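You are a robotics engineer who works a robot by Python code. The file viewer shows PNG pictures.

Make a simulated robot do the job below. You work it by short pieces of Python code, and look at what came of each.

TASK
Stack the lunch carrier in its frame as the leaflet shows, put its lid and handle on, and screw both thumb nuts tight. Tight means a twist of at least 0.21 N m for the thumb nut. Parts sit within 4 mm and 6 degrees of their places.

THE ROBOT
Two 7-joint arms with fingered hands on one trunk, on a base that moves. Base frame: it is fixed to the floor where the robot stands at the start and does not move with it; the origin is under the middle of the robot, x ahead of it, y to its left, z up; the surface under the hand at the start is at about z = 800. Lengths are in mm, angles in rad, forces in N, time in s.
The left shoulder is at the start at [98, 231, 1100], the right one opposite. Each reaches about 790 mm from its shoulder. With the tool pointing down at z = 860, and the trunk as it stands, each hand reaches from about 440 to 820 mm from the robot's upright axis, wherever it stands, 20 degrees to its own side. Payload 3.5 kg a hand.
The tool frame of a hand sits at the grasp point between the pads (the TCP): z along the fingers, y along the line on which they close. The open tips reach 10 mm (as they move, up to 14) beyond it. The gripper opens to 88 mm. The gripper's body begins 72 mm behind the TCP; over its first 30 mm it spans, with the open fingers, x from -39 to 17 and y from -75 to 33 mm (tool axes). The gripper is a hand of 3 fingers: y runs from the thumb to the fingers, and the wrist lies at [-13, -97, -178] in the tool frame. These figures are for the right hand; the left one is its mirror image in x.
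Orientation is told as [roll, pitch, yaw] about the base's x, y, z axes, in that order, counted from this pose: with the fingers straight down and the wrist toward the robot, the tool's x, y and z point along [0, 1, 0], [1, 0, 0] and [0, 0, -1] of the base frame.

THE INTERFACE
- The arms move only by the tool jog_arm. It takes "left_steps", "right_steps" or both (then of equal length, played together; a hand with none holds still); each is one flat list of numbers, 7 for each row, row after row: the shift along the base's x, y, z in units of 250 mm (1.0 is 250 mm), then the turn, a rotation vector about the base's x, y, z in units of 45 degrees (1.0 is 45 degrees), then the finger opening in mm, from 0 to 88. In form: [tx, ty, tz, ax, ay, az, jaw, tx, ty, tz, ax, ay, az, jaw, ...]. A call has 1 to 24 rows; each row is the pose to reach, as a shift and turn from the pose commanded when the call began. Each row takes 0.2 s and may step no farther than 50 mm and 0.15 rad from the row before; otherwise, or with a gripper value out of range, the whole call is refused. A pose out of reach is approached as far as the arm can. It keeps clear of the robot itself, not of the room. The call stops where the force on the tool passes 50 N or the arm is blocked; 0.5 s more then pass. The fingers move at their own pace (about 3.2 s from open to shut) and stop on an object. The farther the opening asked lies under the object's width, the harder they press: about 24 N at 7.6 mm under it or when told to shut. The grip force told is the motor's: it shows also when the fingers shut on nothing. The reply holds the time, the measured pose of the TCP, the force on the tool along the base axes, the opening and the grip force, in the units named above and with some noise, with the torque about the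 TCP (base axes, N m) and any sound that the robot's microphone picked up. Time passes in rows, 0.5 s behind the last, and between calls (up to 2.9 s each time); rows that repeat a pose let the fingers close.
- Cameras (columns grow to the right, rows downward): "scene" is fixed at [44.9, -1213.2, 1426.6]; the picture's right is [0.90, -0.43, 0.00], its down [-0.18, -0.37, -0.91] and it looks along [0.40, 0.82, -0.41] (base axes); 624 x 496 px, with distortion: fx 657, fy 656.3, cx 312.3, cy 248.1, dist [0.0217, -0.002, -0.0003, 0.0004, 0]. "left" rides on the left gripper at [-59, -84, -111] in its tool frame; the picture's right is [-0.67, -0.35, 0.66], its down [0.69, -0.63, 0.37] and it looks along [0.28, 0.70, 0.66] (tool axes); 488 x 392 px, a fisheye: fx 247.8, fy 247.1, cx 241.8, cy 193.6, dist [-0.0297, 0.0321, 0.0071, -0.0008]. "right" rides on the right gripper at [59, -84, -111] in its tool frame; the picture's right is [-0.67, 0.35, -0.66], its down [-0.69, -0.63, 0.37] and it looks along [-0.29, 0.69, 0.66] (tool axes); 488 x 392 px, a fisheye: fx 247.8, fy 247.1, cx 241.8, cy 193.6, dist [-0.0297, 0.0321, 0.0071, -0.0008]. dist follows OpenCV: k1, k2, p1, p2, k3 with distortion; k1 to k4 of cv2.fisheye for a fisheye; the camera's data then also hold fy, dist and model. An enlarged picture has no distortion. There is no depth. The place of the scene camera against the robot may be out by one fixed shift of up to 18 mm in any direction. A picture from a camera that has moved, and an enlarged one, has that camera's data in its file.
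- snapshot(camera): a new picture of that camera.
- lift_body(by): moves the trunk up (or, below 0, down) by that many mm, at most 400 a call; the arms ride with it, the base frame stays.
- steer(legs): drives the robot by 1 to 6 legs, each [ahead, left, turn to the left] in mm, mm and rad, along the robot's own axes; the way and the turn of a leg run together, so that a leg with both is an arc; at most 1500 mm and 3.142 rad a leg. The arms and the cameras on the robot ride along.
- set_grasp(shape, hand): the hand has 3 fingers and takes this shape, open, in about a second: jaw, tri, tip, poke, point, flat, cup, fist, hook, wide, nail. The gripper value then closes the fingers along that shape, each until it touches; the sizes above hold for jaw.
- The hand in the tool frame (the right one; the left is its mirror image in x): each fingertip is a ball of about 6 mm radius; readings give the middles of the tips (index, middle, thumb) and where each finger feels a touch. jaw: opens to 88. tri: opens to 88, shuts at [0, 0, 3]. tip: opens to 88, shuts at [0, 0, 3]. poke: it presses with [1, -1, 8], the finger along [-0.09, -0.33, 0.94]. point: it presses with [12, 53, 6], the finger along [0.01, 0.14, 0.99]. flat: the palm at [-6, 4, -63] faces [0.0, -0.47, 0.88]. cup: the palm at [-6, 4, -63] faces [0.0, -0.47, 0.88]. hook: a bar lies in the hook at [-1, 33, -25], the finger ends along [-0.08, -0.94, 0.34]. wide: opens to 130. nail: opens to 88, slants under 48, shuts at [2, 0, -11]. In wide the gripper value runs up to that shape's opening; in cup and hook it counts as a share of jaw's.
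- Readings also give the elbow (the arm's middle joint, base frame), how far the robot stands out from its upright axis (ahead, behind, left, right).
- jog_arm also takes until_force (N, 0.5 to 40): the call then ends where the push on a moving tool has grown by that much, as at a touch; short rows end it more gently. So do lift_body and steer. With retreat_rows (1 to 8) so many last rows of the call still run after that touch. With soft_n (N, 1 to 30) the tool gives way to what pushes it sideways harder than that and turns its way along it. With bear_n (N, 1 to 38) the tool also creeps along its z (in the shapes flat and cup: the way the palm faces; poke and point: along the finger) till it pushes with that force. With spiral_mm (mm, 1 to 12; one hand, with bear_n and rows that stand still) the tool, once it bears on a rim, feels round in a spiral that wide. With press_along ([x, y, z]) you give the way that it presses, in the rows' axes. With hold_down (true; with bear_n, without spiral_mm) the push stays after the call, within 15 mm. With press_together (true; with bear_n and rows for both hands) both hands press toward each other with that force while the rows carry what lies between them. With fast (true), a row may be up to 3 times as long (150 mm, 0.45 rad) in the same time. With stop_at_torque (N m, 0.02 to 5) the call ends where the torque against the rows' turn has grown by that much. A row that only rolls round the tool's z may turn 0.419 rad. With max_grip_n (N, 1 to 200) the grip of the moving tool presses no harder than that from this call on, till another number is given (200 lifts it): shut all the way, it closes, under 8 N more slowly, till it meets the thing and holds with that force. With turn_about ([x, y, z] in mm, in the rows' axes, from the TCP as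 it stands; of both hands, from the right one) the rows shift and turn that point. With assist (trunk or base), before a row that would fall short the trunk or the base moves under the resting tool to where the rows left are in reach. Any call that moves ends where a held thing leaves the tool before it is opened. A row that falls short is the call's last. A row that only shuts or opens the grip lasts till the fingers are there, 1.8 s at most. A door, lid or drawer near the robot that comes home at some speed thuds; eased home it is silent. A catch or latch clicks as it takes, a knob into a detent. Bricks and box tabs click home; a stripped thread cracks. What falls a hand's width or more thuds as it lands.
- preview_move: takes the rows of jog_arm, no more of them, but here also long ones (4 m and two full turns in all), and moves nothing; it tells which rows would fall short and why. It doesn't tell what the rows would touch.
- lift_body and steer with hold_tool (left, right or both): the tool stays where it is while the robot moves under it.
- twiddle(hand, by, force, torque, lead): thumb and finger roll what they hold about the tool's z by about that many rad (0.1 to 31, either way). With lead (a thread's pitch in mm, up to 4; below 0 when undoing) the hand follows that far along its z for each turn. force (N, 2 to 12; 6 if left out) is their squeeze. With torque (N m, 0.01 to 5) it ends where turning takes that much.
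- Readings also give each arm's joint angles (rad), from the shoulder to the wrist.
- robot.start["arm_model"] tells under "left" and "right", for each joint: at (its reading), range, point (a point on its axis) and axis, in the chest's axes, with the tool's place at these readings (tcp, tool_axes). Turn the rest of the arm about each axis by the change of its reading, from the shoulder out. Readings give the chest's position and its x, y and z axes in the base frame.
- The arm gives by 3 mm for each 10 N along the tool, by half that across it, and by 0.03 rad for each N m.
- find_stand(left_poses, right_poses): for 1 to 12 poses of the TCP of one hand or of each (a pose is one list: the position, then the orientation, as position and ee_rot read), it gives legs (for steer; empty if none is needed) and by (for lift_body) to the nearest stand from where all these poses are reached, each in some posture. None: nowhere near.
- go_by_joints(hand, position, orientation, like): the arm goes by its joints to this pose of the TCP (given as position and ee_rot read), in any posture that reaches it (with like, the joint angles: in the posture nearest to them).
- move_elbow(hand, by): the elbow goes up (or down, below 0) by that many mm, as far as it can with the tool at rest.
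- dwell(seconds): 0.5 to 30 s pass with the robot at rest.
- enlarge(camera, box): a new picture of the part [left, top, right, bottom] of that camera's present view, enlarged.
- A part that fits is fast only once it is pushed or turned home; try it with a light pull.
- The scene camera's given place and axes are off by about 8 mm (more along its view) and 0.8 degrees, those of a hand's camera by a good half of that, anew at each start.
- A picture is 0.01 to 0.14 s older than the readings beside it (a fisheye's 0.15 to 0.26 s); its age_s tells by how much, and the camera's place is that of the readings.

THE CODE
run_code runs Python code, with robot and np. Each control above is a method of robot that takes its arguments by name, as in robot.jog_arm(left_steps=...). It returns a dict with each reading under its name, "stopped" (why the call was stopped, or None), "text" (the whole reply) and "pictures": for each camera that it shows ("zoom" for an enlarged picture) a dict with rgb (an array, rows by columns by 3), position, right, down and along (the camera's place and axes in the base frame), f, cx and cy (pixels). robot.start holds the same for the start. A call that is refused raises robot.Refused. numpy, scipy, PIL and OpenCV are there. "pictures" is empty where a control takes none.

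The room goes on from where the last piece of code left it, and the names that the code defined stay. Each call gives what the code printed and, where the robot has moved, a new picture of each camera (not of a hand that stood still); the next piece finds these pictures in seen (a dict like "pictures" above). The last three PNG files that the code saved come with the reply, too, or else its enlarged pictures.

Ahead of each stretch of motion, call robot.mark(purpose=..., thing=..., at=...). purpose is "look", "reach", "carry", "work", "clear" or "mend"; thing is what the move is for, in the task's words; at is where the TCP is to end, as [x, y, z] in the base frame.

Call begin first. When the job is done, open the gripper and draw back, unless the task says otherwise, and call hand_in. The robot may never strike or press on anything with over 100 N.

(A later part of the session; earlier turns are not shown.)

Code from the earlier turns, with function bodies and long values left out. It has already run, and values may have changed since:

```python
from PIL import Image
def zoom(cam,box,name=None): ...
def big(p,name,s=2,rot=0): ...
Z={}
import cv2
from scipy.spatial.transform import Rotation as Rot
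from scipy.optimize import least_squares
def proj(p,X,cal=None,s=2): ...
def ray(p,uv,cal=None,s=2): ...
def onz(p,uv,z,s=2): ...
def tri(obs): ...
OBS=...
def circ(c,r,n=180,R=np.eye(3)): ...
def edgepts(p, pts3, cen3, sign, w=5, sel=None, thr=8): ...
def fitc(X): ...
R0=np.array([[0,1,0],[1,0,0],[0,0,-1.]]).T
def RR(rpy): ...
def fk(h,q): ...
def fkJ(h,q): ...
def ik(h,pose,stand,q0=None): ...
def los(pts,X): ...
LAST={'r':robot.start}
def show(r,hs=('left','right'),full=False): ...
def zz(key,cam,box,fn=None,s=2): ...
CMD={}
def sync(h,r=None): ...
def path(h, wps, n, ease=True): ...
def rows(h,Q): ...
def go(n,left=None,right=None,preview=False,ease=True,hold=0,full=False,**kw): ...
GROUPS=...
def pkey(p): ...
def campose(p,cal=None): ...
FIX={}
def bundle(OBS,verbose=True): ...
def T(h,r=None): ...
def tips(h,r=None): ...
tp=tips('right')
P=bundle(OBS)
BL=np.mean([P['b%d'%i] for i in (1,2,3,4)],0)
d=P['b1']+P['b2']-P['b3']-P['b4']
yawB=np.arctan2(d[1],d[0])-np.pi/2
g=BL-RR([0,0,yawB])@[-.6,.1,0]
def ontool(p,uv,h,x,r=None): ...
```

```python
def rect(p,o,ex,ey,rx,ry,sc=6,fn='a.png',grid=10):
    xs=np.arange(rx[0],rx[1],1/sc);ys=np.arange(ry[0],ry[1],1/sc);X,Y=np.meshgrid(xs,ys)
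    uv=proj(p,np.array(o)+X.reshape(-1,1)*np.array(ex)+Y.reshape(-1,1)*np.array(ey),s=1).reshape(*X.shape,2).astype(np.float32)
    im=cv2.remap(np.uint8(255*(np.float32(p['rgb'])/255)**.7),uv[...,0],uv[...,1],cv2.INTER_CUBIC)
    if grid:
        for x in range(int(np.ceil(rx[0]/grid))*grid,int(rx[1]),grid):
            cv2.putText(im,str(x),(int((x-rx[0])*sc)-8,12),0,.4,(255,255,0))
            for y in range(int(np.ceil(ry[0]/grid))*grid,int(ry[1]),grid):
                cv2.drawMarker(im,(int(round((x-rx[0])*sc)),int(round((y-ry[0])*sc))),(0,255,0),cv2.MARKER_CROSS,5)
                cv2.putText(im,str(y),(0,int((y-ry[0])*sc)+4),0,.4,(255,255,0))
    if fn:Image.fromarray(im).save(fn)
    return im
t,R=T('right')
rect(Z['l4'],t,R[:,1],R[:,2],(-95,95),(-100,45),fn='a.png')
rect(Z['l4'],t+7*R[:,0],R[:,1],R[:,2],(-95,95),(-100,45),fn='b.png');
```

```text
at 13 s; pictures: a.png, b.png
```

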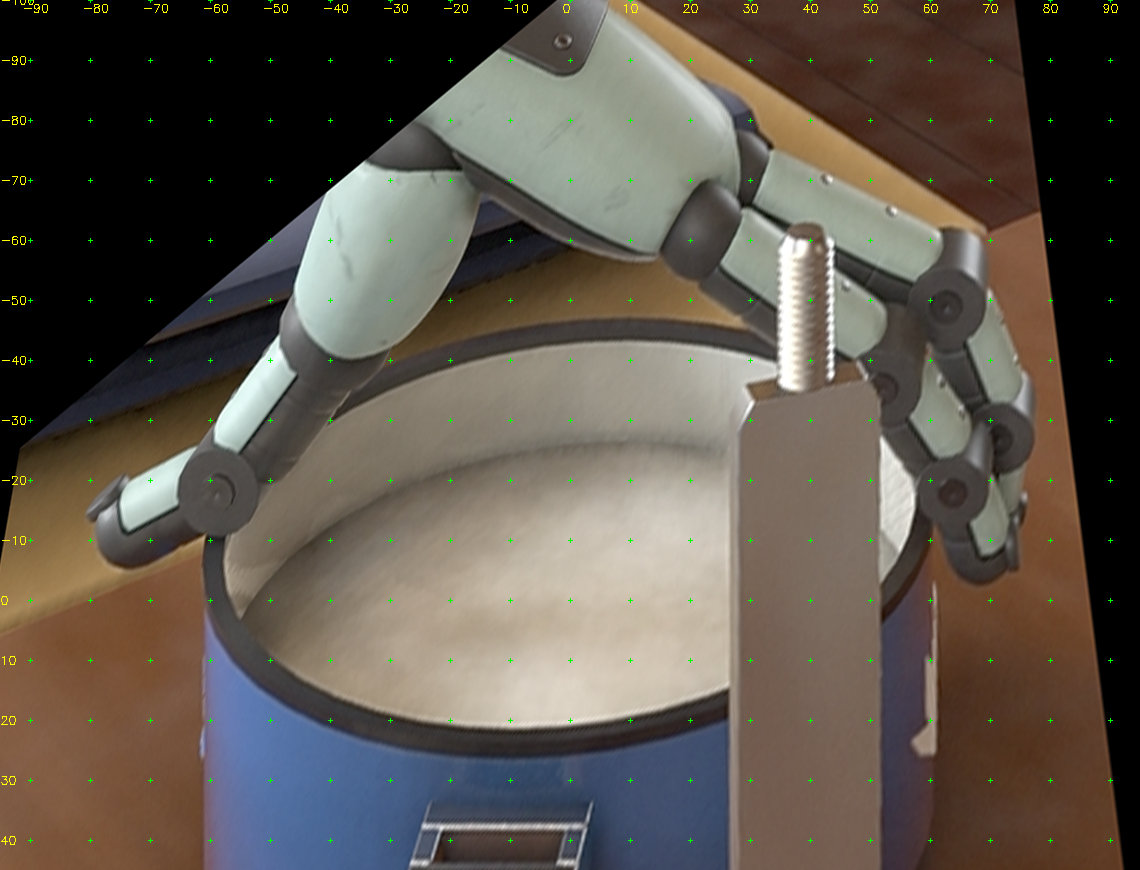

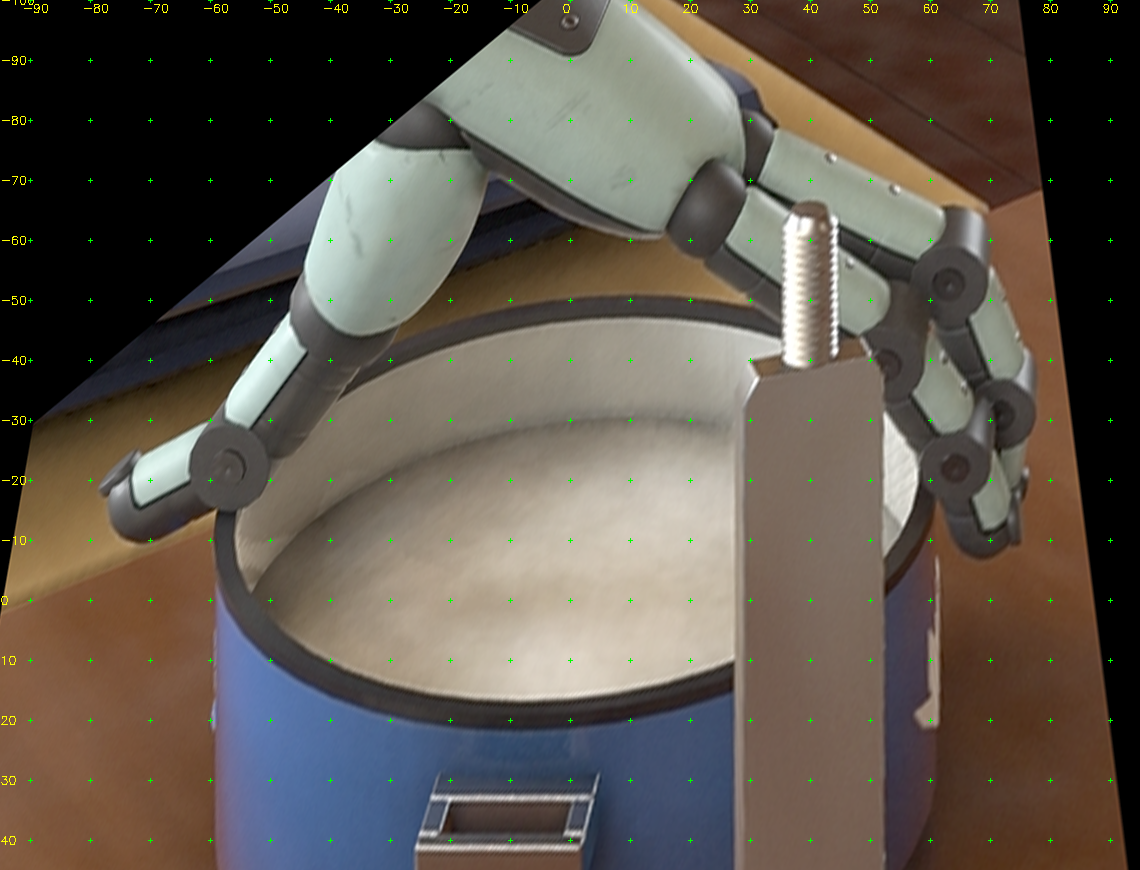

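```python
OBS['b2'][-1]=('r3',(113,223));OBS['b1'][-1]=('r3',(186,162))
P=bundle(OBS,False)
BL=np.mean([P['b%d'%i] for i in (1,2,3,4)],0);d=P['b1']+P['b2']-P['b3']-P['b4'];yawB=np.arctan2(d[1],d[0])-np.pi/2;print(BL,yawB,P['tipL'],P['tipR'])
for z in (858,860,862):
    print(z,'outer',[np.linalg.norm((onz(Z['r2_blue'],u,z)-BL)[:2]).round(1) for u in [(450,108),(700,225),(800,365)]],'inner',[np.linalg.norm((onz(Z['r2_blue'],u,z)-BL)[:2]).round(1) for u in [(265,340),(340,565),(480,700),(630,745)]])
for z in (838,841,844):print(z,'food',[np.linalg.norm((onz(Z['r2_blue'],u,z)-BL)[:2]).round(1) for u in [(400,180),(600,255),(730,440)]])
def U(y):return np.array([np.cos(y),np.sin(y),0])
g=BL+57.6*U(yawB)
robot.mark(purpose='reach',thing='blue tin',at=[float(g[0]),float(g[1]),852])
r=go(12,right=[[CMD['right'][0][0]+1,CMD['right'][0][1]+1,864,0,0,yawB,130],[g[0],g[1],880,0,0,yawB,26]],hold=8)
zz('l5','left',[380,0,440,45]);t,R=T('right')
rect(Z['l5'],t,R[:,1],R[:,2],(-95,65),(-70,65),fn='a.png')
zz('r5','right',[200,120,360,280],'b.png');
```

```text
scene [ 0.97  5.02 -1.94] [-0.48 -0.09 -0.32]
right [ 2.5  -0.38 -0.48] [-0.53  0.01  0.18]
left [-0.06 -1.03  0.8 ] [ 0.18 -0.22 -0.11]
left [ 381.8  -18.6 1216.2] [-0.   -0.01  0.01] [ 0.01 -0.01 -0.  ]
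right [ 337.3 -313.2 1167.5] [ 0.14 -0.06 -0.33] [ 0.07  0.02 -0.01]
right [ 489.7 -467.  1168.8] [-0.07 -0.01  0.42] [-0.08 -0.04 -0.05]
right [ 686.2 -508.7  982.4] [-0.04  0.07 -0.09] [-0.    0.03  0.06]
[ 790.74 -479.85  850.17] 0.8846568494279792 [ 595.96 -177.95 1014.71] [ 662.28 -296.03 1014.62]
858 outer [np.float64(61.1), np.float64(61.9), np.float64(62.0)] inner [np.float64(55.4), np.float64(54.7), np.float64(55.2), np.float64(55.9)]
860 outer [np.float64(60.0), np.float64(59.6), np.float64(59.7)] inner [np.float64(56.4), np.float64(56.3), np.float64(56.6), np.float64(56.5)]
862 outer [np.float64(59.0), np.float64(57.4), np.float64(57.5)] inner [np.float64(57.5), np.float64(57.9), np.float64(57.9), np.float64(57.2)]
838 food [np.float64(57.7), np.float64(58.8), np.float64(57.3)]
841 food [np.float64(56.1), np.float64(55.8), np.float64(54.3)]
844 food [np.float64(54.7), np.float64(52.8), np.float64(51.2)]
t 18.2 stopped: None
right [826.9, -435.0, 879.6] [0.006, -0.002, 0.885] F [0.0, -0.7, -0.7] T [0.0, 0.0, 0.01] gap 23.9 grip 0.1 tips [[5.0, 19.2, 3.9], [-8.9, 19.3, 3.4], [0.1, -19.9, 3.7]] elbow [498.1, -578.2, 1003.9] q [1.141, 0.937, -0.389, 1.035, 1.831, -1.525, -0.147]
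left_mean force : [0.15, 0.01, 0.04]
right_mean force : [-0.2, -0.01, -0.21]
right joints allow a turn about the tool's z of : [2.443, -0.524]
at 18 s; pictures: scene, right, a.png, b.png
```

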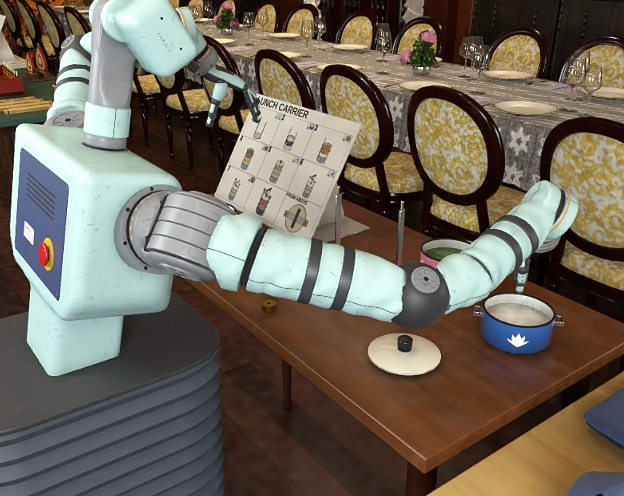

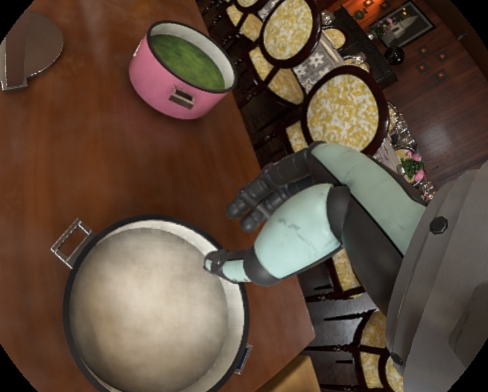

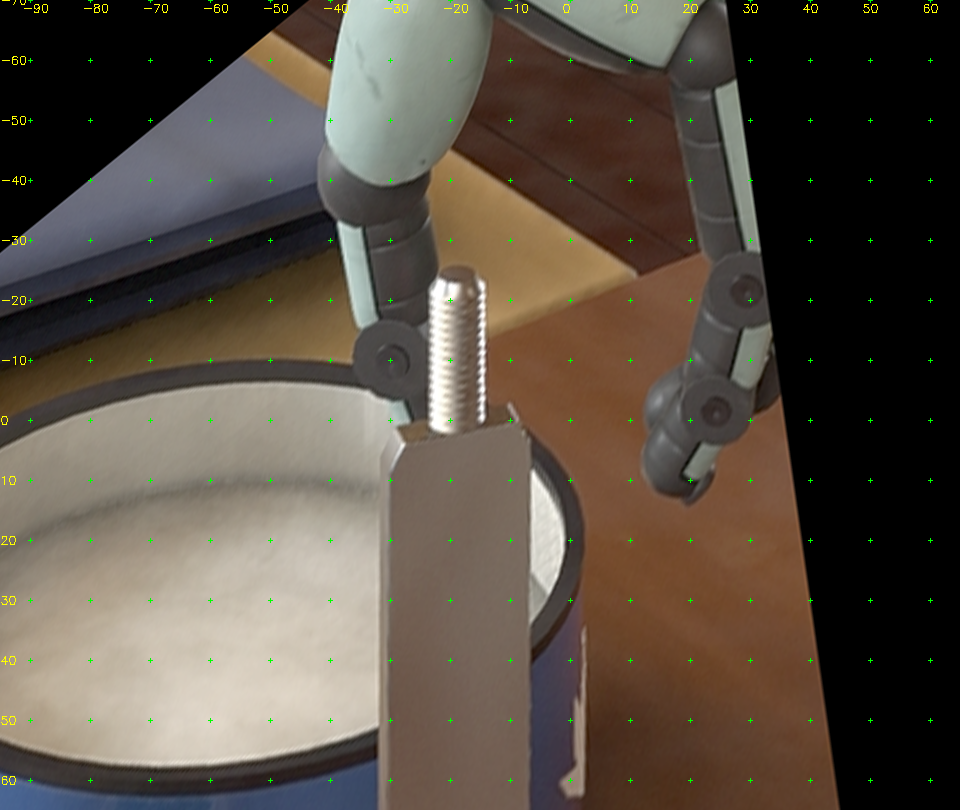

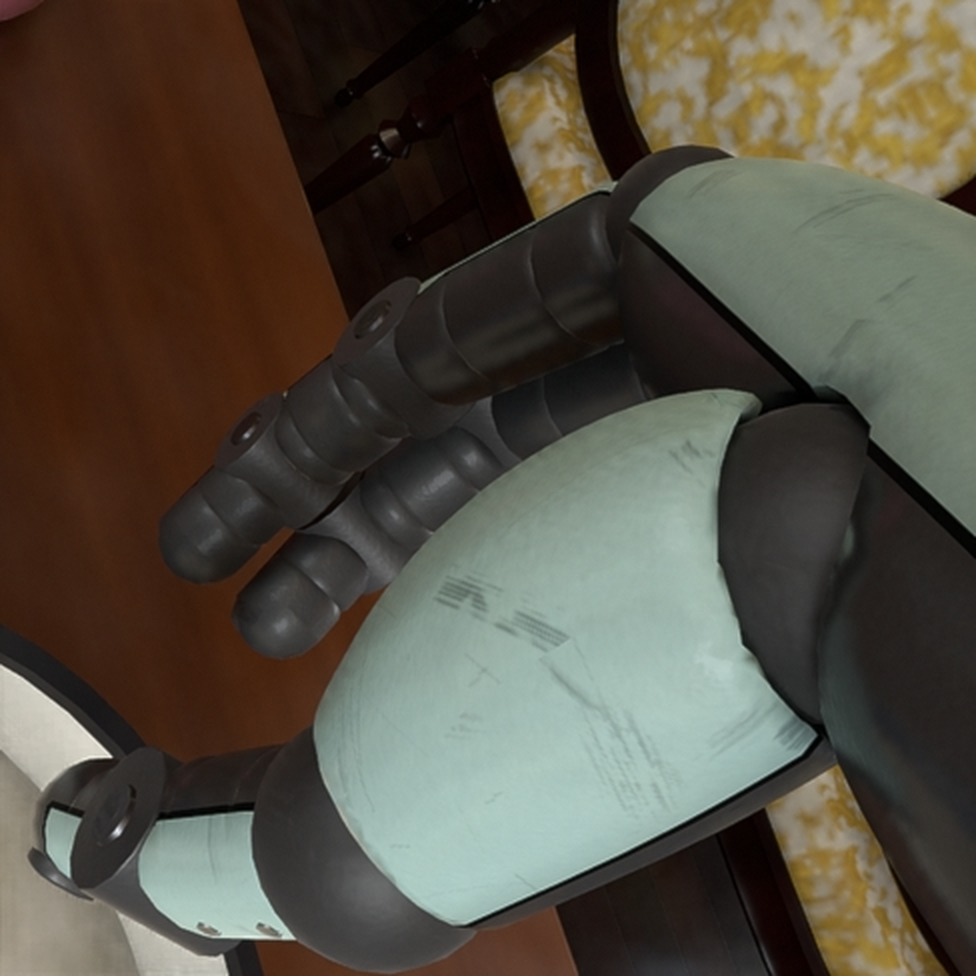

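```python
TH=np.radians(30)
def pinch(c,yaw,zrim,th=TH,h='right'):
    R=RR([0,th,yaw]);m=np.array([c[0],c[1],zrim-10-7.6*np.tan(th)])+58.1*U(yaw)
    return m-R@[-1 if h=='right' else 1,-.4,3.3]
g=pinch(BL,yawB,860);print(g)
go(10,right=[[g[0],g[1],875,0,TH*.9,yawB,22],[*g,0,TH,yawB,22]],preview=True)
FC=(P['tipL']+P['tipR'])/2;d=P['tipL']-P['tipR'];yawF=np.arctan2(d[1],d[0])-np.pi/2
PK=np.array([830.5,-229,850]);YL=np.array([449,187.5,850])
for st in [(97,-225,.195,0),(140,-217,.195,0),(140,-217,.195,60)]:
  print(st)
  for h,L in (('right',[(BL,yawB,860),(FC,yawF,1040),(FC,yawF,863),(PK,-.15,860)]),('right',[(FC,yawF+1,1060),(PK,-.15+2,860),(PK,-.15+np.pi,860),(FC,yawF+np.pi,1060)]),('left',[(YL,.125,860),(FC,yawF,1075),(FC,yawF,1040),(FC,yawF,915)])):
    q=LAST['r'][h+'_joint angles']
    for c,y,z in L:
        p=np.r_[pinch(c,y,z,h=h),0,TH,y];q,e,pts=ik(h,p,st,q);print(h,p,q,round(e,1),pts[3],round(np.linalg.norm(pts[5]-pts[1])))
```

```text
[ 828.04 -432.72  848.27]
right hand would fall short: row 8, 9, 10 (row 8: the arm is stretched; short by 8.0 mm and 0.017 rad; the last pose is in reach with the trunk moved by -150.0 mm; with assist the robot looks for a place from which the rows are in reach)
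right fingertips at the last pose, as now bent (base frame): [[833.0, -418.0, 835.0], [844.0, -427.0, 836.0], [816.0, -447.0, 855.0]]
(97, -225, 0.195, 0)
right [ 828.04 -432.72  848.27    0.      0.52    0.88] [ 1.69  0.53 -0.42  0.13  1.31 -1.67 -0.41] 85.2 [ 540.47 -401.37 1111.45] 589
right [ 681.02 -206.69 1028.27    0.      0.52    0.51] [ 2.03 -0.23  2.54  0.06  2.83 -2.83  1.44] 549.0 [ 461.49 -227.07 1092.19] 589
right [ 681.02 -206.69  851.27    0.      0.52    0.51] [ 1.71 -0.33  2.54  0.06  2.83 -2.56  1.15] 482.2 [ 444.19 -230.54  998.52] 589
right [ 890.07 -236.99  848.27    0.      0.52   -0.15] [ 1.65 -0.09  2.54  0.27  2.83 -2.83  1.86] 565.6 [ 494.67 -317.52  974.34] 589
right [ 631.66 -176.94 1048.27    0.      0.52    1.51] [ 1.87  0.63 -0.98  1.28  2.48 -2.29  0.6 ] 0.1 [ 537.5  -418.64 1147.76] 506
right [ 812.98 -171.51  848.27    0.      0.52    1.85] [ 1.9  -0.02 -0.83  0.06  1.73 -1.61 -1.13] 140.4 [ 491.9  -265.59 1092.04] 590
right [ 770.93 -221.01  848.27    0.      0.52    2.99] [-0.92  2.54  1.39  0.06  2.55 -2.45 -2.97] 642.4 [ 433.09 -574.74 1234.9 ] 589
right [ 577.21 -267.29 1048.27    0.      0.52    3.65] [-1.12  2.54  1.55  0.06  2.08 -1.93 -2.97] 600.7 [ 450.93 -582.43 1193.63] 589
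left [508.75 194.   848.27   0.     0.52   0.12] [ 1.41  1.46 -1.31  1.81  1.99 -1.47  1.04] 0.0 [ 251.01  308.68 1114.87] 408
left [ 682.   -208.43 1063.27    0.      0.52    0.51] [ 2.2   0.12 -1.31  0.42  2.45 -2.18  1.86] 15.5 [ 409.07 -111.01 1179.13] 589
left [ 682.   -208.43 1028.27    0.      0.52    0.51] [ 2.15  0.05 -1.32  0.34  2.39 -2.11  1.78] 0.0 [ 428.38  -70.42 1170.03] 588
left [ 682.   -208.43  903.27    0.      0.52    0.51] [ 1.93  0.14 -1.41  0.67  2.18 -1.8   1.81] 0.0 [ 448.06  -25.6  1111.84] 573
(140, -217, 0.195, 0)
right [ 828.04 -432.72  848.27    0.      0.52    0.88] [ 1.34  0.82 -0.68  0.83  1.82 -1.94  0.12] 0.0 [ 565.87 -516.01 1026.41] 560
right [ 681.02 -206.69 1028.27    0.      0.52    0.51] [ 1.81  0.81 -1.03  1.44  2.39 -2.22  1.51] 0.0 [ 578.89 -464.93 1143.92] 480
right [ 681.02 -206.69  851.27    0.      0.52    0.51] [ 1.41  0.71 -1.    1.54  1.91 -1.97  1.37] 0.0 [ 574.7  -475.99 1023.28] 462
right [ 890.07 -236.99  848.27    0.      0.52   -0.15] [ 1.82  0.14 -0.97  0.06  1.66 -1.51  0.73] 120.7 [ 560.12 -304.07 1082.56] 590
right [ 631.66 -176.94 1048.27    0.      0.52    1.51] [ 1.86  0.72 -0.99  1.5   2.53 -2.23  0.72] 0.0 [ 579.79 -434.82 1152.63] 468
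right [ 812.98 -171.51  848.27    0.      0.52    1.85] [ 1.82  0.09 -0.62  0.06  1.54 -1.73 -0.9 ] 33.9 [ 551.62 -286.79 1077.86] 590
right [ 770.93 -221.01  848.27    0.      0.52    2.99] [ 2.94  2.54  1.79  0.06  1.79 -1.85 -2.97] 1143.5 [ 261.97 -701.35  989.76] 589
right [ 577.21 -267.29 1048.27    0.      0.52    3.65] [ 2.94  2.54  2.54  0.06  1.71 -0.85 -2.97] 1025.6 [ 280.93 -702.71  993.05] 589
left [508.75 194.   848.27   0.     0.52   0.12] [ 1.39  1.58 -1.33  2.    1.95 -1.41  1.1 ] 0.0 [ 261.65  324.73 1128.34] 367
left [ 682.   -208.43 1063.27    0.      0.52    0.51] [ 2.24  0.28 -1.46  0.81  2.59 -2.06  2.01] 0.1 [ 468.94   -6.54 1215.71] 562
left [ 682.   -208.43 1028.27    0.      0.52    0.51] [ 2.19  0.3  -1.47  0.91  2.51 -1.97  2.02] 0.0 [ 475.72    4.85 1201.28] 553
left [ 682.   -208.43  903.27    0.      0.52    0.51] [ 1.98  0.28 -1.53  1.05  2.24 -1.7   2.  ] 0.0 [ 492.21   20.04 1137.97] 537
(140, -217, 0.195, 60)
right [ 828.04 -432.72  848.27    0.      0.52    0.88] [ 1.27  0.76 -0.67  0.75  1.71 -1.79  0.  ] 0.0 [ 562.18 -505.65 1059.94] 567
right [ 681.02 -206.69 1028.27    0.      0.52    0.51] [ 1.65  0.78 -0.98  1.51  2.23 -2.16  1.49] 0.0 [ 582.47 -471.04 1158.3 ] 467
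right [ 681.02 -206.69  851.27    0.      0.52    0.51] [ 1.28  0.65 -0.97  1.49  1.73 -1.89  1.29] 0.0 [ 562.93 -471.86 1040.47] 471
right [ 890.07 -236.99  848.27    0.      0.52   -0.15] [ 1.69  0.19 -0.91  0.23  1.52 -1.43  0.81] 151.7 [ 545.19 -276.13 1128.81] 589
right [ 631.66 -176.94 1048.27    0.      0.52    1.51] [ 1.72  0.7  -0.98  1.59  2.37 -2.15  0.7 ] 0.0 [ 584.98 -441.62 1169.04] 453
right [ 812.98 -171.51  848.27    0.      0.52    1.85] [ 1.74  0.03 -0.75  0.06  1.61 -1.58 -1.01] 57.6 [ 546.07 -282.36 1108.36] 590
right [ 770.93 -221.01  848.27    0.      0.52    2.99] [ 2.94  2.54  1.67  0.06  2.04 -1.74 -2.97] 1158.3 [ 256.64 -701.69 1051.09] 589
right [ 577.21 -267.29 1048.27    0.      0.52    3.65] [ 2.94  2.54  2.54  0.06  1.72 -0.86 -2.97] 1013.4 [ 280.93 -702.71 1053.05] 589
left [508.75 194.   848.27   0.     0.52   0.12] [ 1.29  1.5  -1.37  1.95  1.79 -1.28  1.08] 0.0 [ 274.23  324.19 1161.64] 377
left [ 682.   -208.43 1063.27    0.      0.52    0.51] [ 2.13  0.31 -1.45  0.96  2.44 -1.93  2.03] 0.0 [ 481.19   11.5  1246.21] 548
left [ 682.   -208.43 1028.27    0.      0.52    0.51] [ 2.07  0.3  -1.47  1.01  2.36 -1.85  2.03] 0.0 [ 486.24   17.12 1228.7 ] 542
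left [ 682.   -208.43  903.27    0.      0.52    0.51] [ 1.87  0.24 -1.54  1.03  2.1  -1.62  1.98] 0.0 [ 495.23   18.66 1158.27] 539
at 18 s; pictures: scene
```

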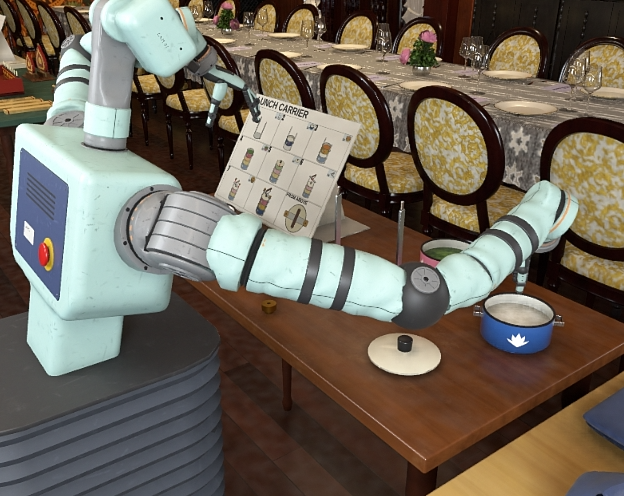

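```python
robot.mark(purpose='reach',thing='blue tin',at=[float(x) for x in g])
r=robot.steer(legs=[[42,0,0]],hold_tool='right');show(r);print(r['robot x, y, heading']);sync('left');sync('right')
r=go(10,right=[[g[0],g[1],878,0,TH*.9,yawB,22],[*g,0,TH,yawB,22]],hold=2)
zz('l6','left',[385,0,465,60]);t,R=T('right')
rect(Z['l6'],[BL[0],BL[1],860],U(yawB),[0,0,-1],(-65,110),(-70,65),fn='a.png')
zz('r6','right',[60,100,360,392],'b.png');
```

```text
t 19.9 stopped: None
left [508.5, 50.1, 1103.7] [0.002, -0.001, -0.004] F [-0.3, -0.1, -0.9] T [-0.01, -0.01, -0.03] gap 87.8 grip 0.0 tips [[-4.7, 48.7, 1.7], [9.1, 50.3, 3.0], [0.2, -49.7, 0.3]] elbow [263.5, 297.7, 1210.0] q [2.002, 1.593, -1.026, 2.328, 2.236, -1.749, 1.614]
right [828.7, -436.8, 881.1] [0.006, -0.002, 0.885] F [0.2, 0.3, -0.8] T [0.0, 0.0, 0.01] gap 23.9 grip 0.1 tips [[5.0, 19.2, 3.9], [-8.9, 19.3, 3.4], [0.1, -19.9, 3.7]] elbow [508.2, -611.7, 993.6] q [0.983, 1.051, -0.353, 1.309, 1.866, -1.504, -0.023]
[142.2, -218.0, 0.197]
t 22.4 stopped: None
right [827.5, -432.4, 848.5] [0.003, 0.52, 0.882] F [0.1, 1.0, 0.1] T [0.01, -0.01, 0.03] gap 22.0 grip 0.0 tips [[5.1, 16.9, 3.1], [-9.2, 17.7, 3.1], [0.9, -19.6, 3.2]] elbow [565.3, -526.8, 1028.2] q [1.33, 0.853, -0.695, 0.901, 1.852, -1.939, 0.162]
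left_mean force : [0.02, -0.01, 0.43]
right_mean force : [-0.14, -0.25, 0.42]
right joints allow a turn about the tool's z of : [2.094, -0.349]
at 22 s; pictures: scene, right, left, a.png, b.png
```

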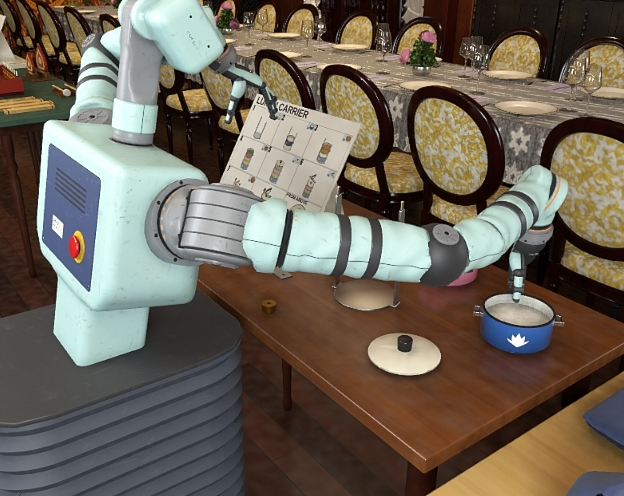

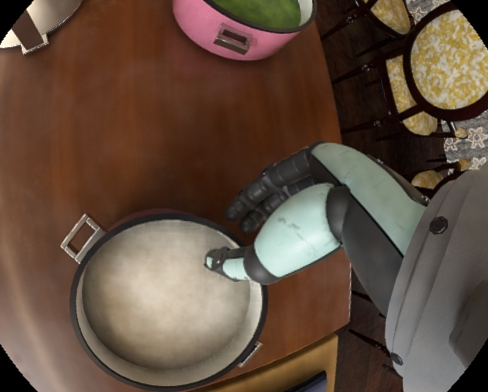

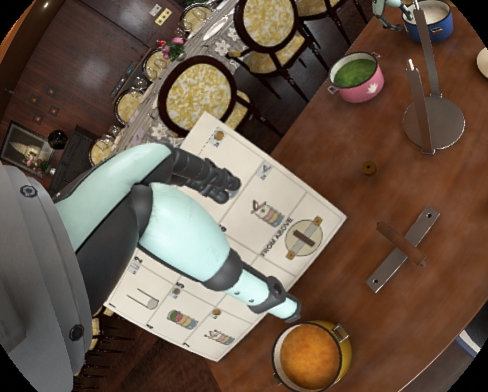

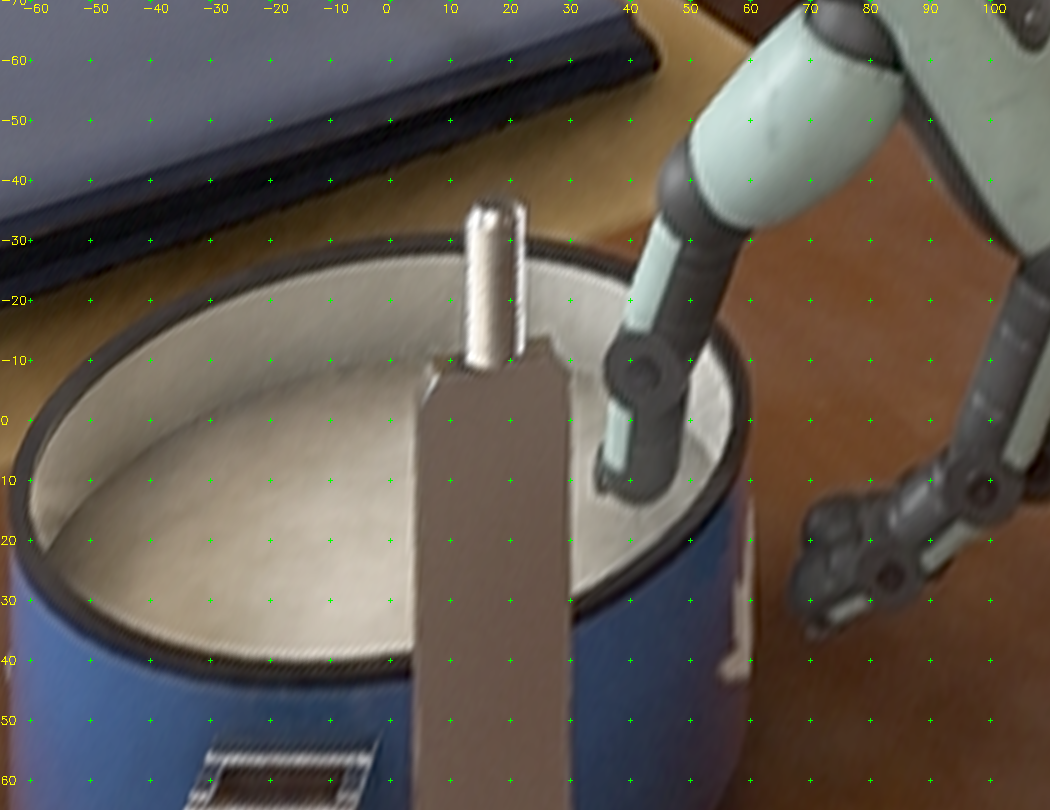

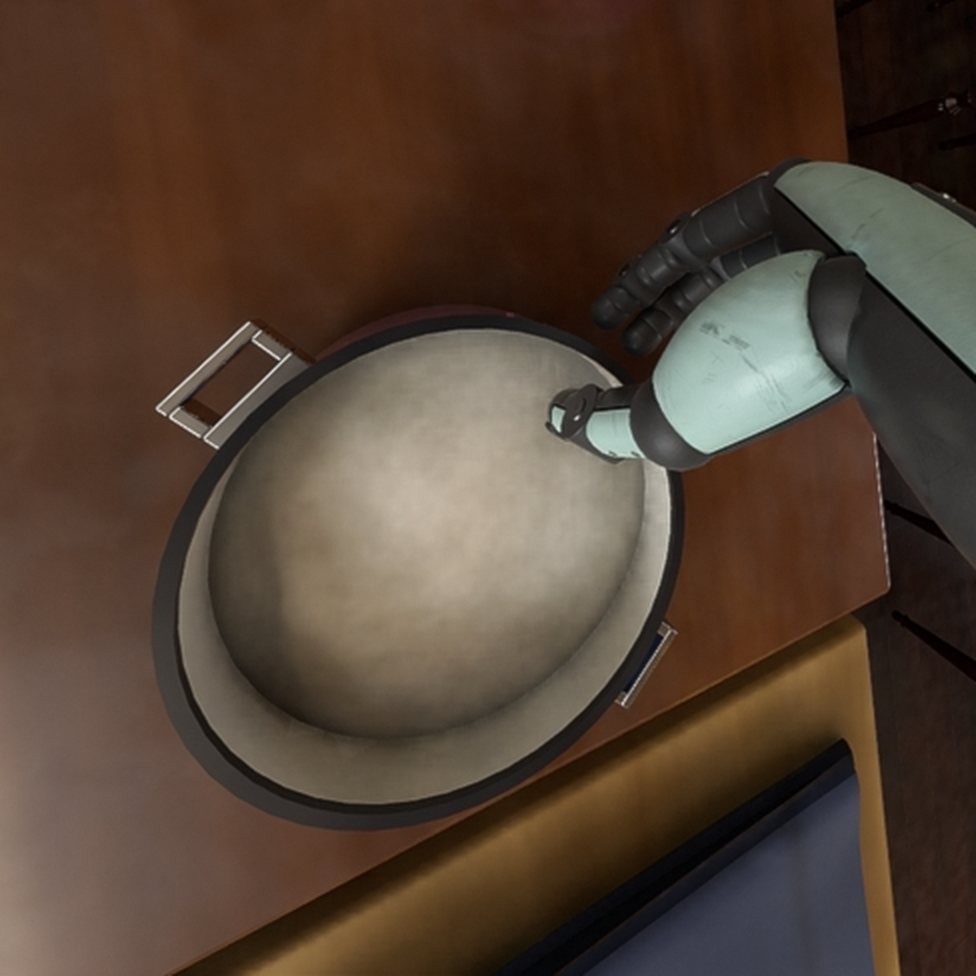

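```python
for n,u in zip(('b1','b2','b3','b4'),[(250,320),(156,409),(678,632),(627,709)]):
    print(proj(Z['r6'],P[n]),u);OBS[n].append(('r6',u))
r=go(1,right=[[*g,0,TH,yawB,0]],hold=3)
robot.mark(purpose='carry',thing='blue tin',at=[681,-207,1035])
r=go(5,right=[[g[0],g[1],g[2]+18,0,TH,yawB,0]],hold=3)
zz('l7','left',[385,0,465,60])
rect(Z['l7'],[BL[0],BL[1],860],U(yawB),[0,0,-1],(-65,110),(-70,85),fn='a.png')
zz('r7','right',[60,100,360,392],'b.png');zz('s7','scene',[450,255,590,365],'c.png');
```

```text
[246.04 323.95] (250, 320)
[148.93 413.43] (156, 409)
[680.22 639.85] (678, 632)
[630.5  716.41] (627, 709)
t 25.0 stopped: None
right [829.9, -431.3, 846.1] [0.0, 0.513, 0.883] F [-0.5, 1.0, 0.0] T [0.19, -0.12, 0.02] gap 0.1 grip 24.1 tips [[5.9, 4.0, 4.2], [-7.9, 5.5, 2.8], [-1.7, -5.3, 0.8]] elbow [566.3, -527.4, 1026.4] q [1.323, 0.86, -0.691, 0.913, 1.852, -1.932, 0.164]
left_mean force : [0.0, -0.05, -0.05]
right_mean force : [0.04, -0.07, 0.26]
right_touch : [[5.4, 1.7, 5.2], [-7.4, 4.0, 7.1], [1.2, -3.8, -3.0]]
right joints allow a turn about the tool's z of : [2.094, -0.349]
t 27.4 stopped: None
right [828.2, -433.3, 865.1] [0.001, 0.521, 0.883] F [1.2, 0.0, -3.7] T [0.18, -0.09, 0.0] gap 0.1 grip 24.6 tips [[5.9, 4.0, 4.2], [-4.9, 6.3, 3.5], [1.4, -5.8, 1.5]] elbow [565.3, -527.3, 1035.5] q [1.353, 0.873, -0.693, 0.918, 1.887, -1.984, 0.195]
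left_mean force : [-0.13, -0.02, -0.02]
right_mean force : [-0.15, 0.11, -3.42]
right_touch : [[4.4, 0.6, 3.6], [-2.0, 2.9, 7.9], [2.1, -3.8, -2.3]]
right joints allow a turn about the tool's z of : [2.269, -0.349]
at 27 s; pictures: scene, right, a.png, b.png, c.png
```

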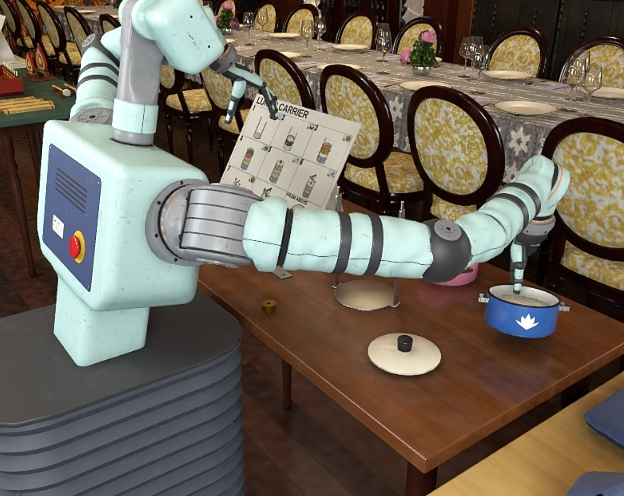

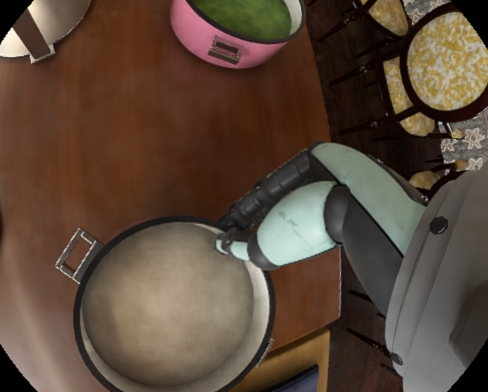

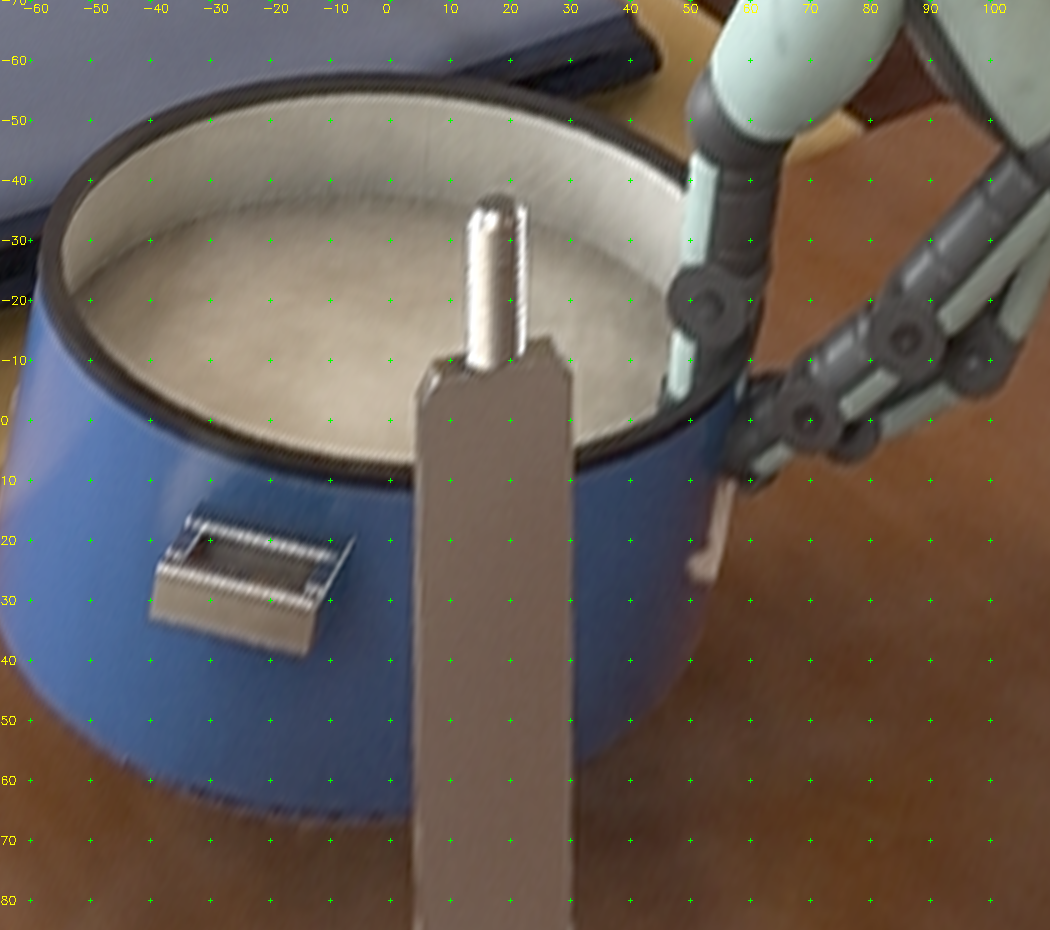

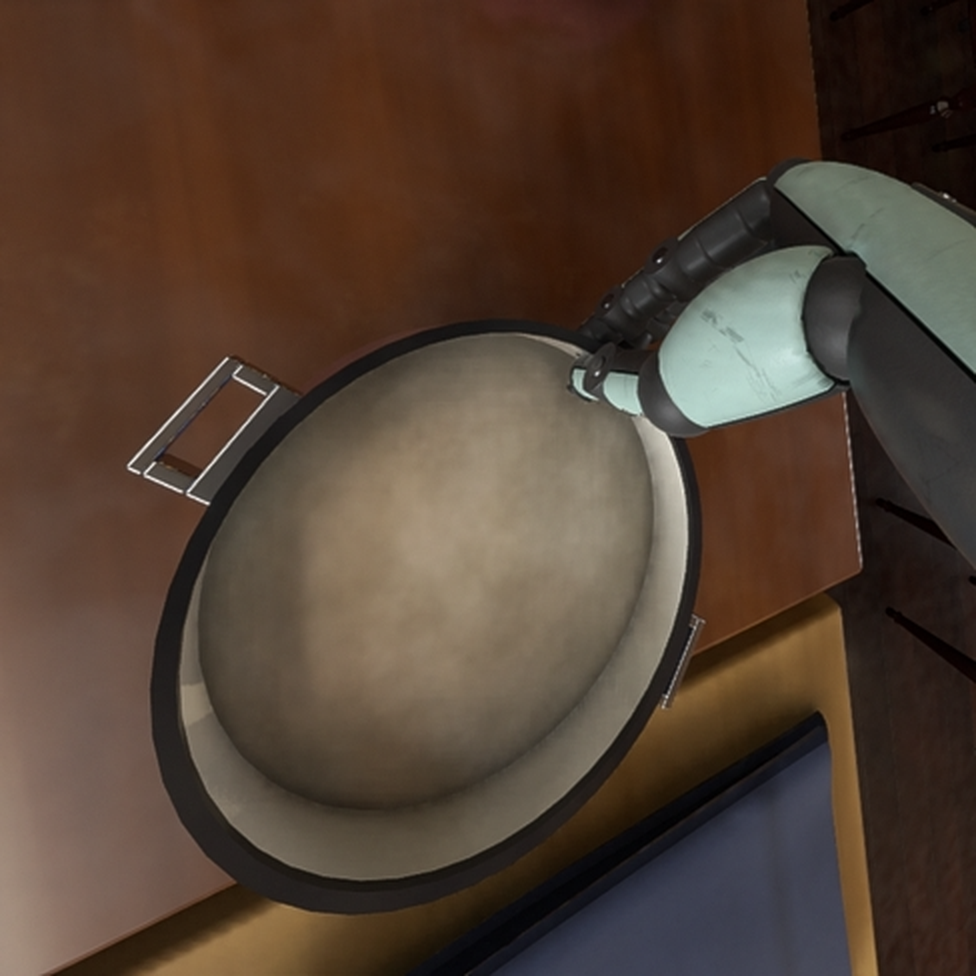

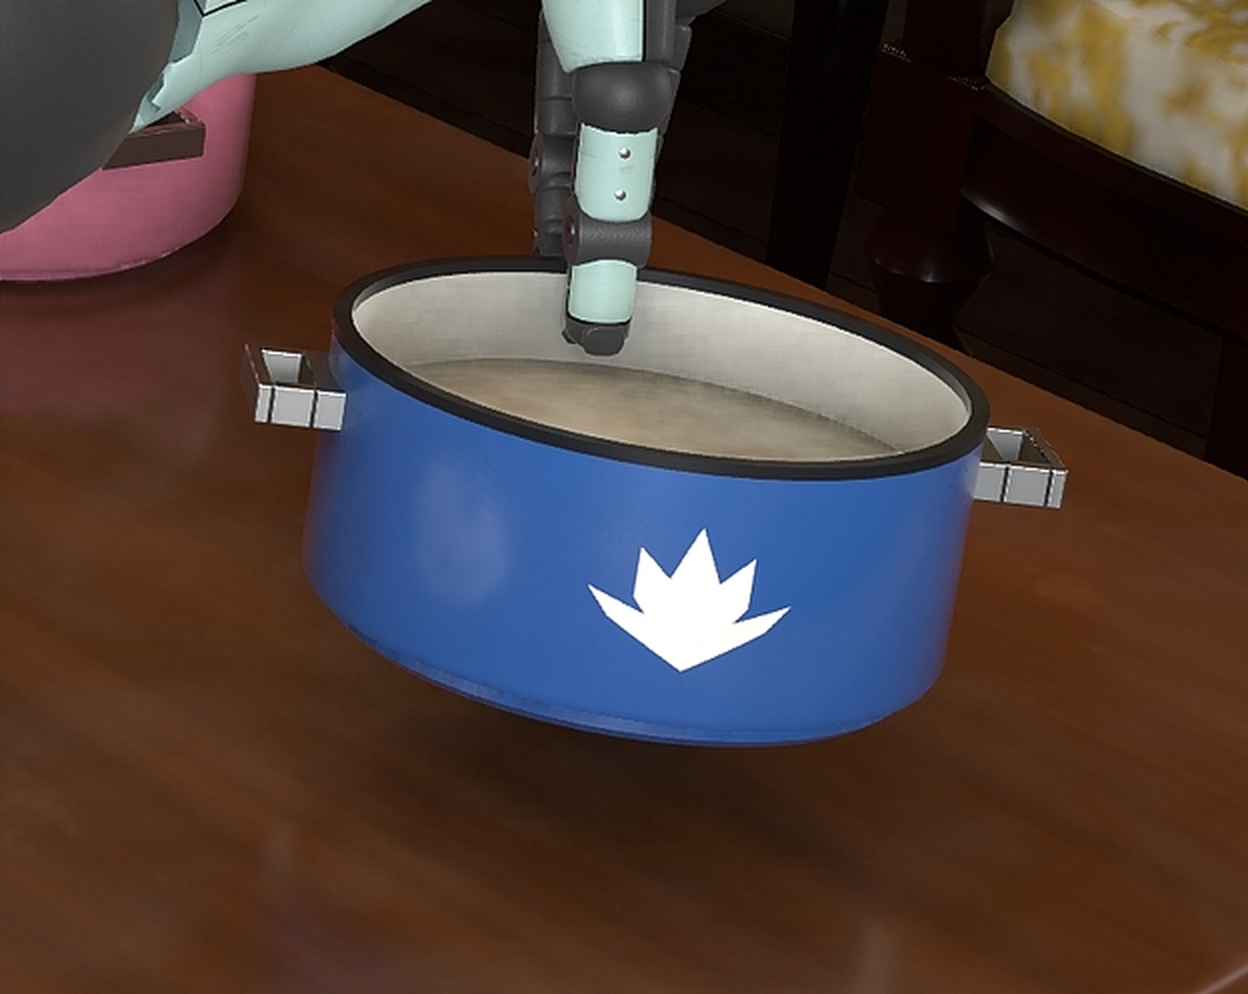

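```python
P=bundle(OBS)
d=P['b1']+P['b2']-P['b3']-P['b4'];LR=np.linalg.norm(d)/4;LW=np.linalg.norm(P['b1']+P['b3']-P['b2']-P['b4'])/4;print(LR,LW)
MOD={'1':[LW,LR,0],'2':[-LW,LR,0],'3':[LW,-LR,0],'4':[-LW,-LR,0],'e':[-60,0,-30.2]}
def fitpose(obs,x0,MOD=MOD,prior=None):
    def f(x):
        R=Rot.from_euler('xyz',x[3:]).as_matrix();r=[]
        for k,n,uv in obs:
            c,d=ray(Z[k],uv);v=x[:3]+R@MOD[n]-c;r.append(v-d*(v@d))
        if prior is not None:r.append(.3*(x-x0)/prior)
        return np.concatenate(r)
    s=least_squares(f,x0);print('fit',s.x[:3],np.degrees(s.x[3:]),np.linalg.norm(s.fun.reshape(-1,3),axis=1));return s.x
x=fitpose([('r7','1',(229,355)),('r7','2',(127,468)),('r7','3',(705,620)),('r7','4',(668,710)),('s7','1',(246,345)),('s7','2',(259,386)),('s7','3',(1035,429)),('s7','4',(1068,471)),('s7','e',(681,671))],np.r_[BL,0,0,yawB])
def inhand(h,x,r=None):
    t,R=T(h,r);return R.T@(x[:3]-t),R.T@Rot.from_euler('xyz',x[3:]).as_matrix()
def toolfor(G,x):
    R=Rot.from_euler('xyz',x[3:]).as_matrix()@G[1].T
    return np.r_[np.array(x[:3])-R@G[0],Rot.from_matrix(R@R0.T).as_euler('xyz')]
G=inhand('right',x)
FC=(P['tipL']+P['tipR'])/2;d=P['tipL']-P['tipR'];yawF=np.arctan2(d[1],d[0])-np.pi/2;print(FC,np.degrees(yawF),np.linalg.norm(d))
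print(toolfor(G,[FC[0],FC[1],1028,0,0,yawF]))
```

```text
tipL [ 594.91 -177.48 1015.26] [0.32 0.17 0.2 ]
tipR [ 661.27 -295.9  1015.17] [0.13 0.46 0.43 0.2 ]
leaf [806.93  52.87 805.33] [0.25 0.28 0.49]
footR [ 653.37 -304.42  806.03] [0.35 0.91 0.37 0.6 ]
footL [ 583.55 -180.08  805.95] [0.14 0.08]
nut2 [656.14 -78.62 820.78] [0.32 0.44 0.25]
nut1 [ 432.82 -214.93  820.75] [0.16 0.15]
H1 [496.48  42.01 806.86] [0.29 0.3  0.17]
H2 [516.   -92.51 806.8 ] [0.06 0.23 0.25]
c1 [ 505.28 -107.23  806.72] [0.25 0.33 0.13]
c2 [ 530.24 -103.61  806.71] [0.11 0.39 0.26]
c3 [481.72  52.56 806.75] [0.05 0.03]
knob [ 580.47 -449.72  837.72] [0.36 0.1  0.27]
ylug1 [446.05 113.89 850.2 ] [0.04 0.04]
ylug2 [470.48 117.64 850.16] [0.23 0.21]
b1 [ 739.96 -423.51  850.13] [0.18 0.12 0.13 0.08]
b2 [ 724.39 -442.54  850.18] [0.04 0.17 0.17 0.23]
b3 [ 855.63 -518.35  850.2 ] [0.13 0.26 0.18]
b4 [ 839.71 -537.37  850.27] [0.03 0.1  0.26 0.25]
bl [ 751.74 -527.23  819.9 ] [0.01 0.01]
p1 [ 806.8  -301.62  850.21] [0.11 0.06 0.08]
p2 [ 830.97 -305.38  850.26] [0.23 0.52 0.47 0.13]
footR2 [ 672.94 -293.73  806.  ] [0.2  0.17 0.18]
f0 [ 827.22 -421.54  884.02] [0.05]
f1 [ 838.97 -429.85  881.98] [0.12]
f2 [ 741.73 -532.75  883.72] [0.04]
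scene [-1.43  4.19 -5.68] [-0.51 -0.04 -0.28]
right [ 2.3  -0.07 -2.55] [-0.63  0.03  0.19]
left [-1.09  0.14 -0.55] [ 0.2  -0.18 -0.08]
left [ 381.8  -18.6 1216.2] [-0.01  0.   -0.  ] [ 0.01 -0.01 -0.  ]
right [ 337.3 -313.2 1167.5] [ 0.13 -0.05 -0.39] [ 0.09  0.02 -0.01]
right [ 489.7 -467.  1168.8] [ 0.02 -0.03  0.49] [-0.06 -0.03 -0.04]
right [ 686.2 -508.7  982.4] [-0.18 -0.12  0.33] [0.01 0.01 0.07]
right [ 770.7 -410.2  985.2] [ 0.05  0.2  -0.45] [-0.06  0.   -0.02]
74.72009979767857 12.346182968413927
fit [ 794.21 -482.28  876.81] [ 2.26  9.75 56.43] [0.17 0.16 0.1  0.5  0.17 0.1  0.35 0.32 0.31]
[ 628.09 -236.69 1015.22] 29.263589330428644 135.75314211342905
[ 681.7  -208.13 1026.6    -0.02    0.35    0.4 ]
at 27 s; pictures: none, as the robot has not moved
```

```python
def W(G,x,y,z,yaw,jaw=0,roll=0,pitch=0):return np.r_[toolfor(G,[x,y,z,roll,pitch,yaw]),jaw]
wp=[W(G,783,-465,990,yawB),W(G,715,-365,1080,.72),W(G,FC[0],FC[1],1076,yawF)]
go(22,right=wp,preview=True)
robot.mark(purpose='carry',thing='blue tin',at=[float(v) for v in W(G,FC[0],FC[1],854,yawF)[:3]])
r=go(22,right=wp)
zz('r8','right',[30,130,320,392],'a.png');zz('l8','left',[340,0,470,110],'b.png');zz('s8','scene',[300,130,440,240],'c.png');
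```

```text
every row is in reach
right fingertips at the last pose, as now bent (base frame): [[682.0, -202.0, 1068.0], [688.0, -210.0, 1069.0], [675.0, -209.0, 1073.0]]
t 32.3 stopped: None
right [679.4, -206.5, 1073.3] [-0.017, 0.348, 0.409] F [-0.1, 0.6, -4.4] T [0.09, -0.15, 0.01] gap 0.1 grip 23.9 tips [[5.9, 4.0, 4.2], [-9.7, 5.3, 2.1], [-0.7, -4.9, 2.5]] elbow [568.5, -487.8, 1179.0] q [1.909, 0.904, -1.042, 1.583, 2.321, -2.142, 1.632]
right_touch : [[5.4, 2.4, 4.9], [-8.1, 2.4, 7.5], [0.8, -3.0, -2.5]]
right joints allow a turn about the tool's z of : [1.222, -1.222]
at 32 s; pictures: scene, right, a.png, b.png, c.png
```

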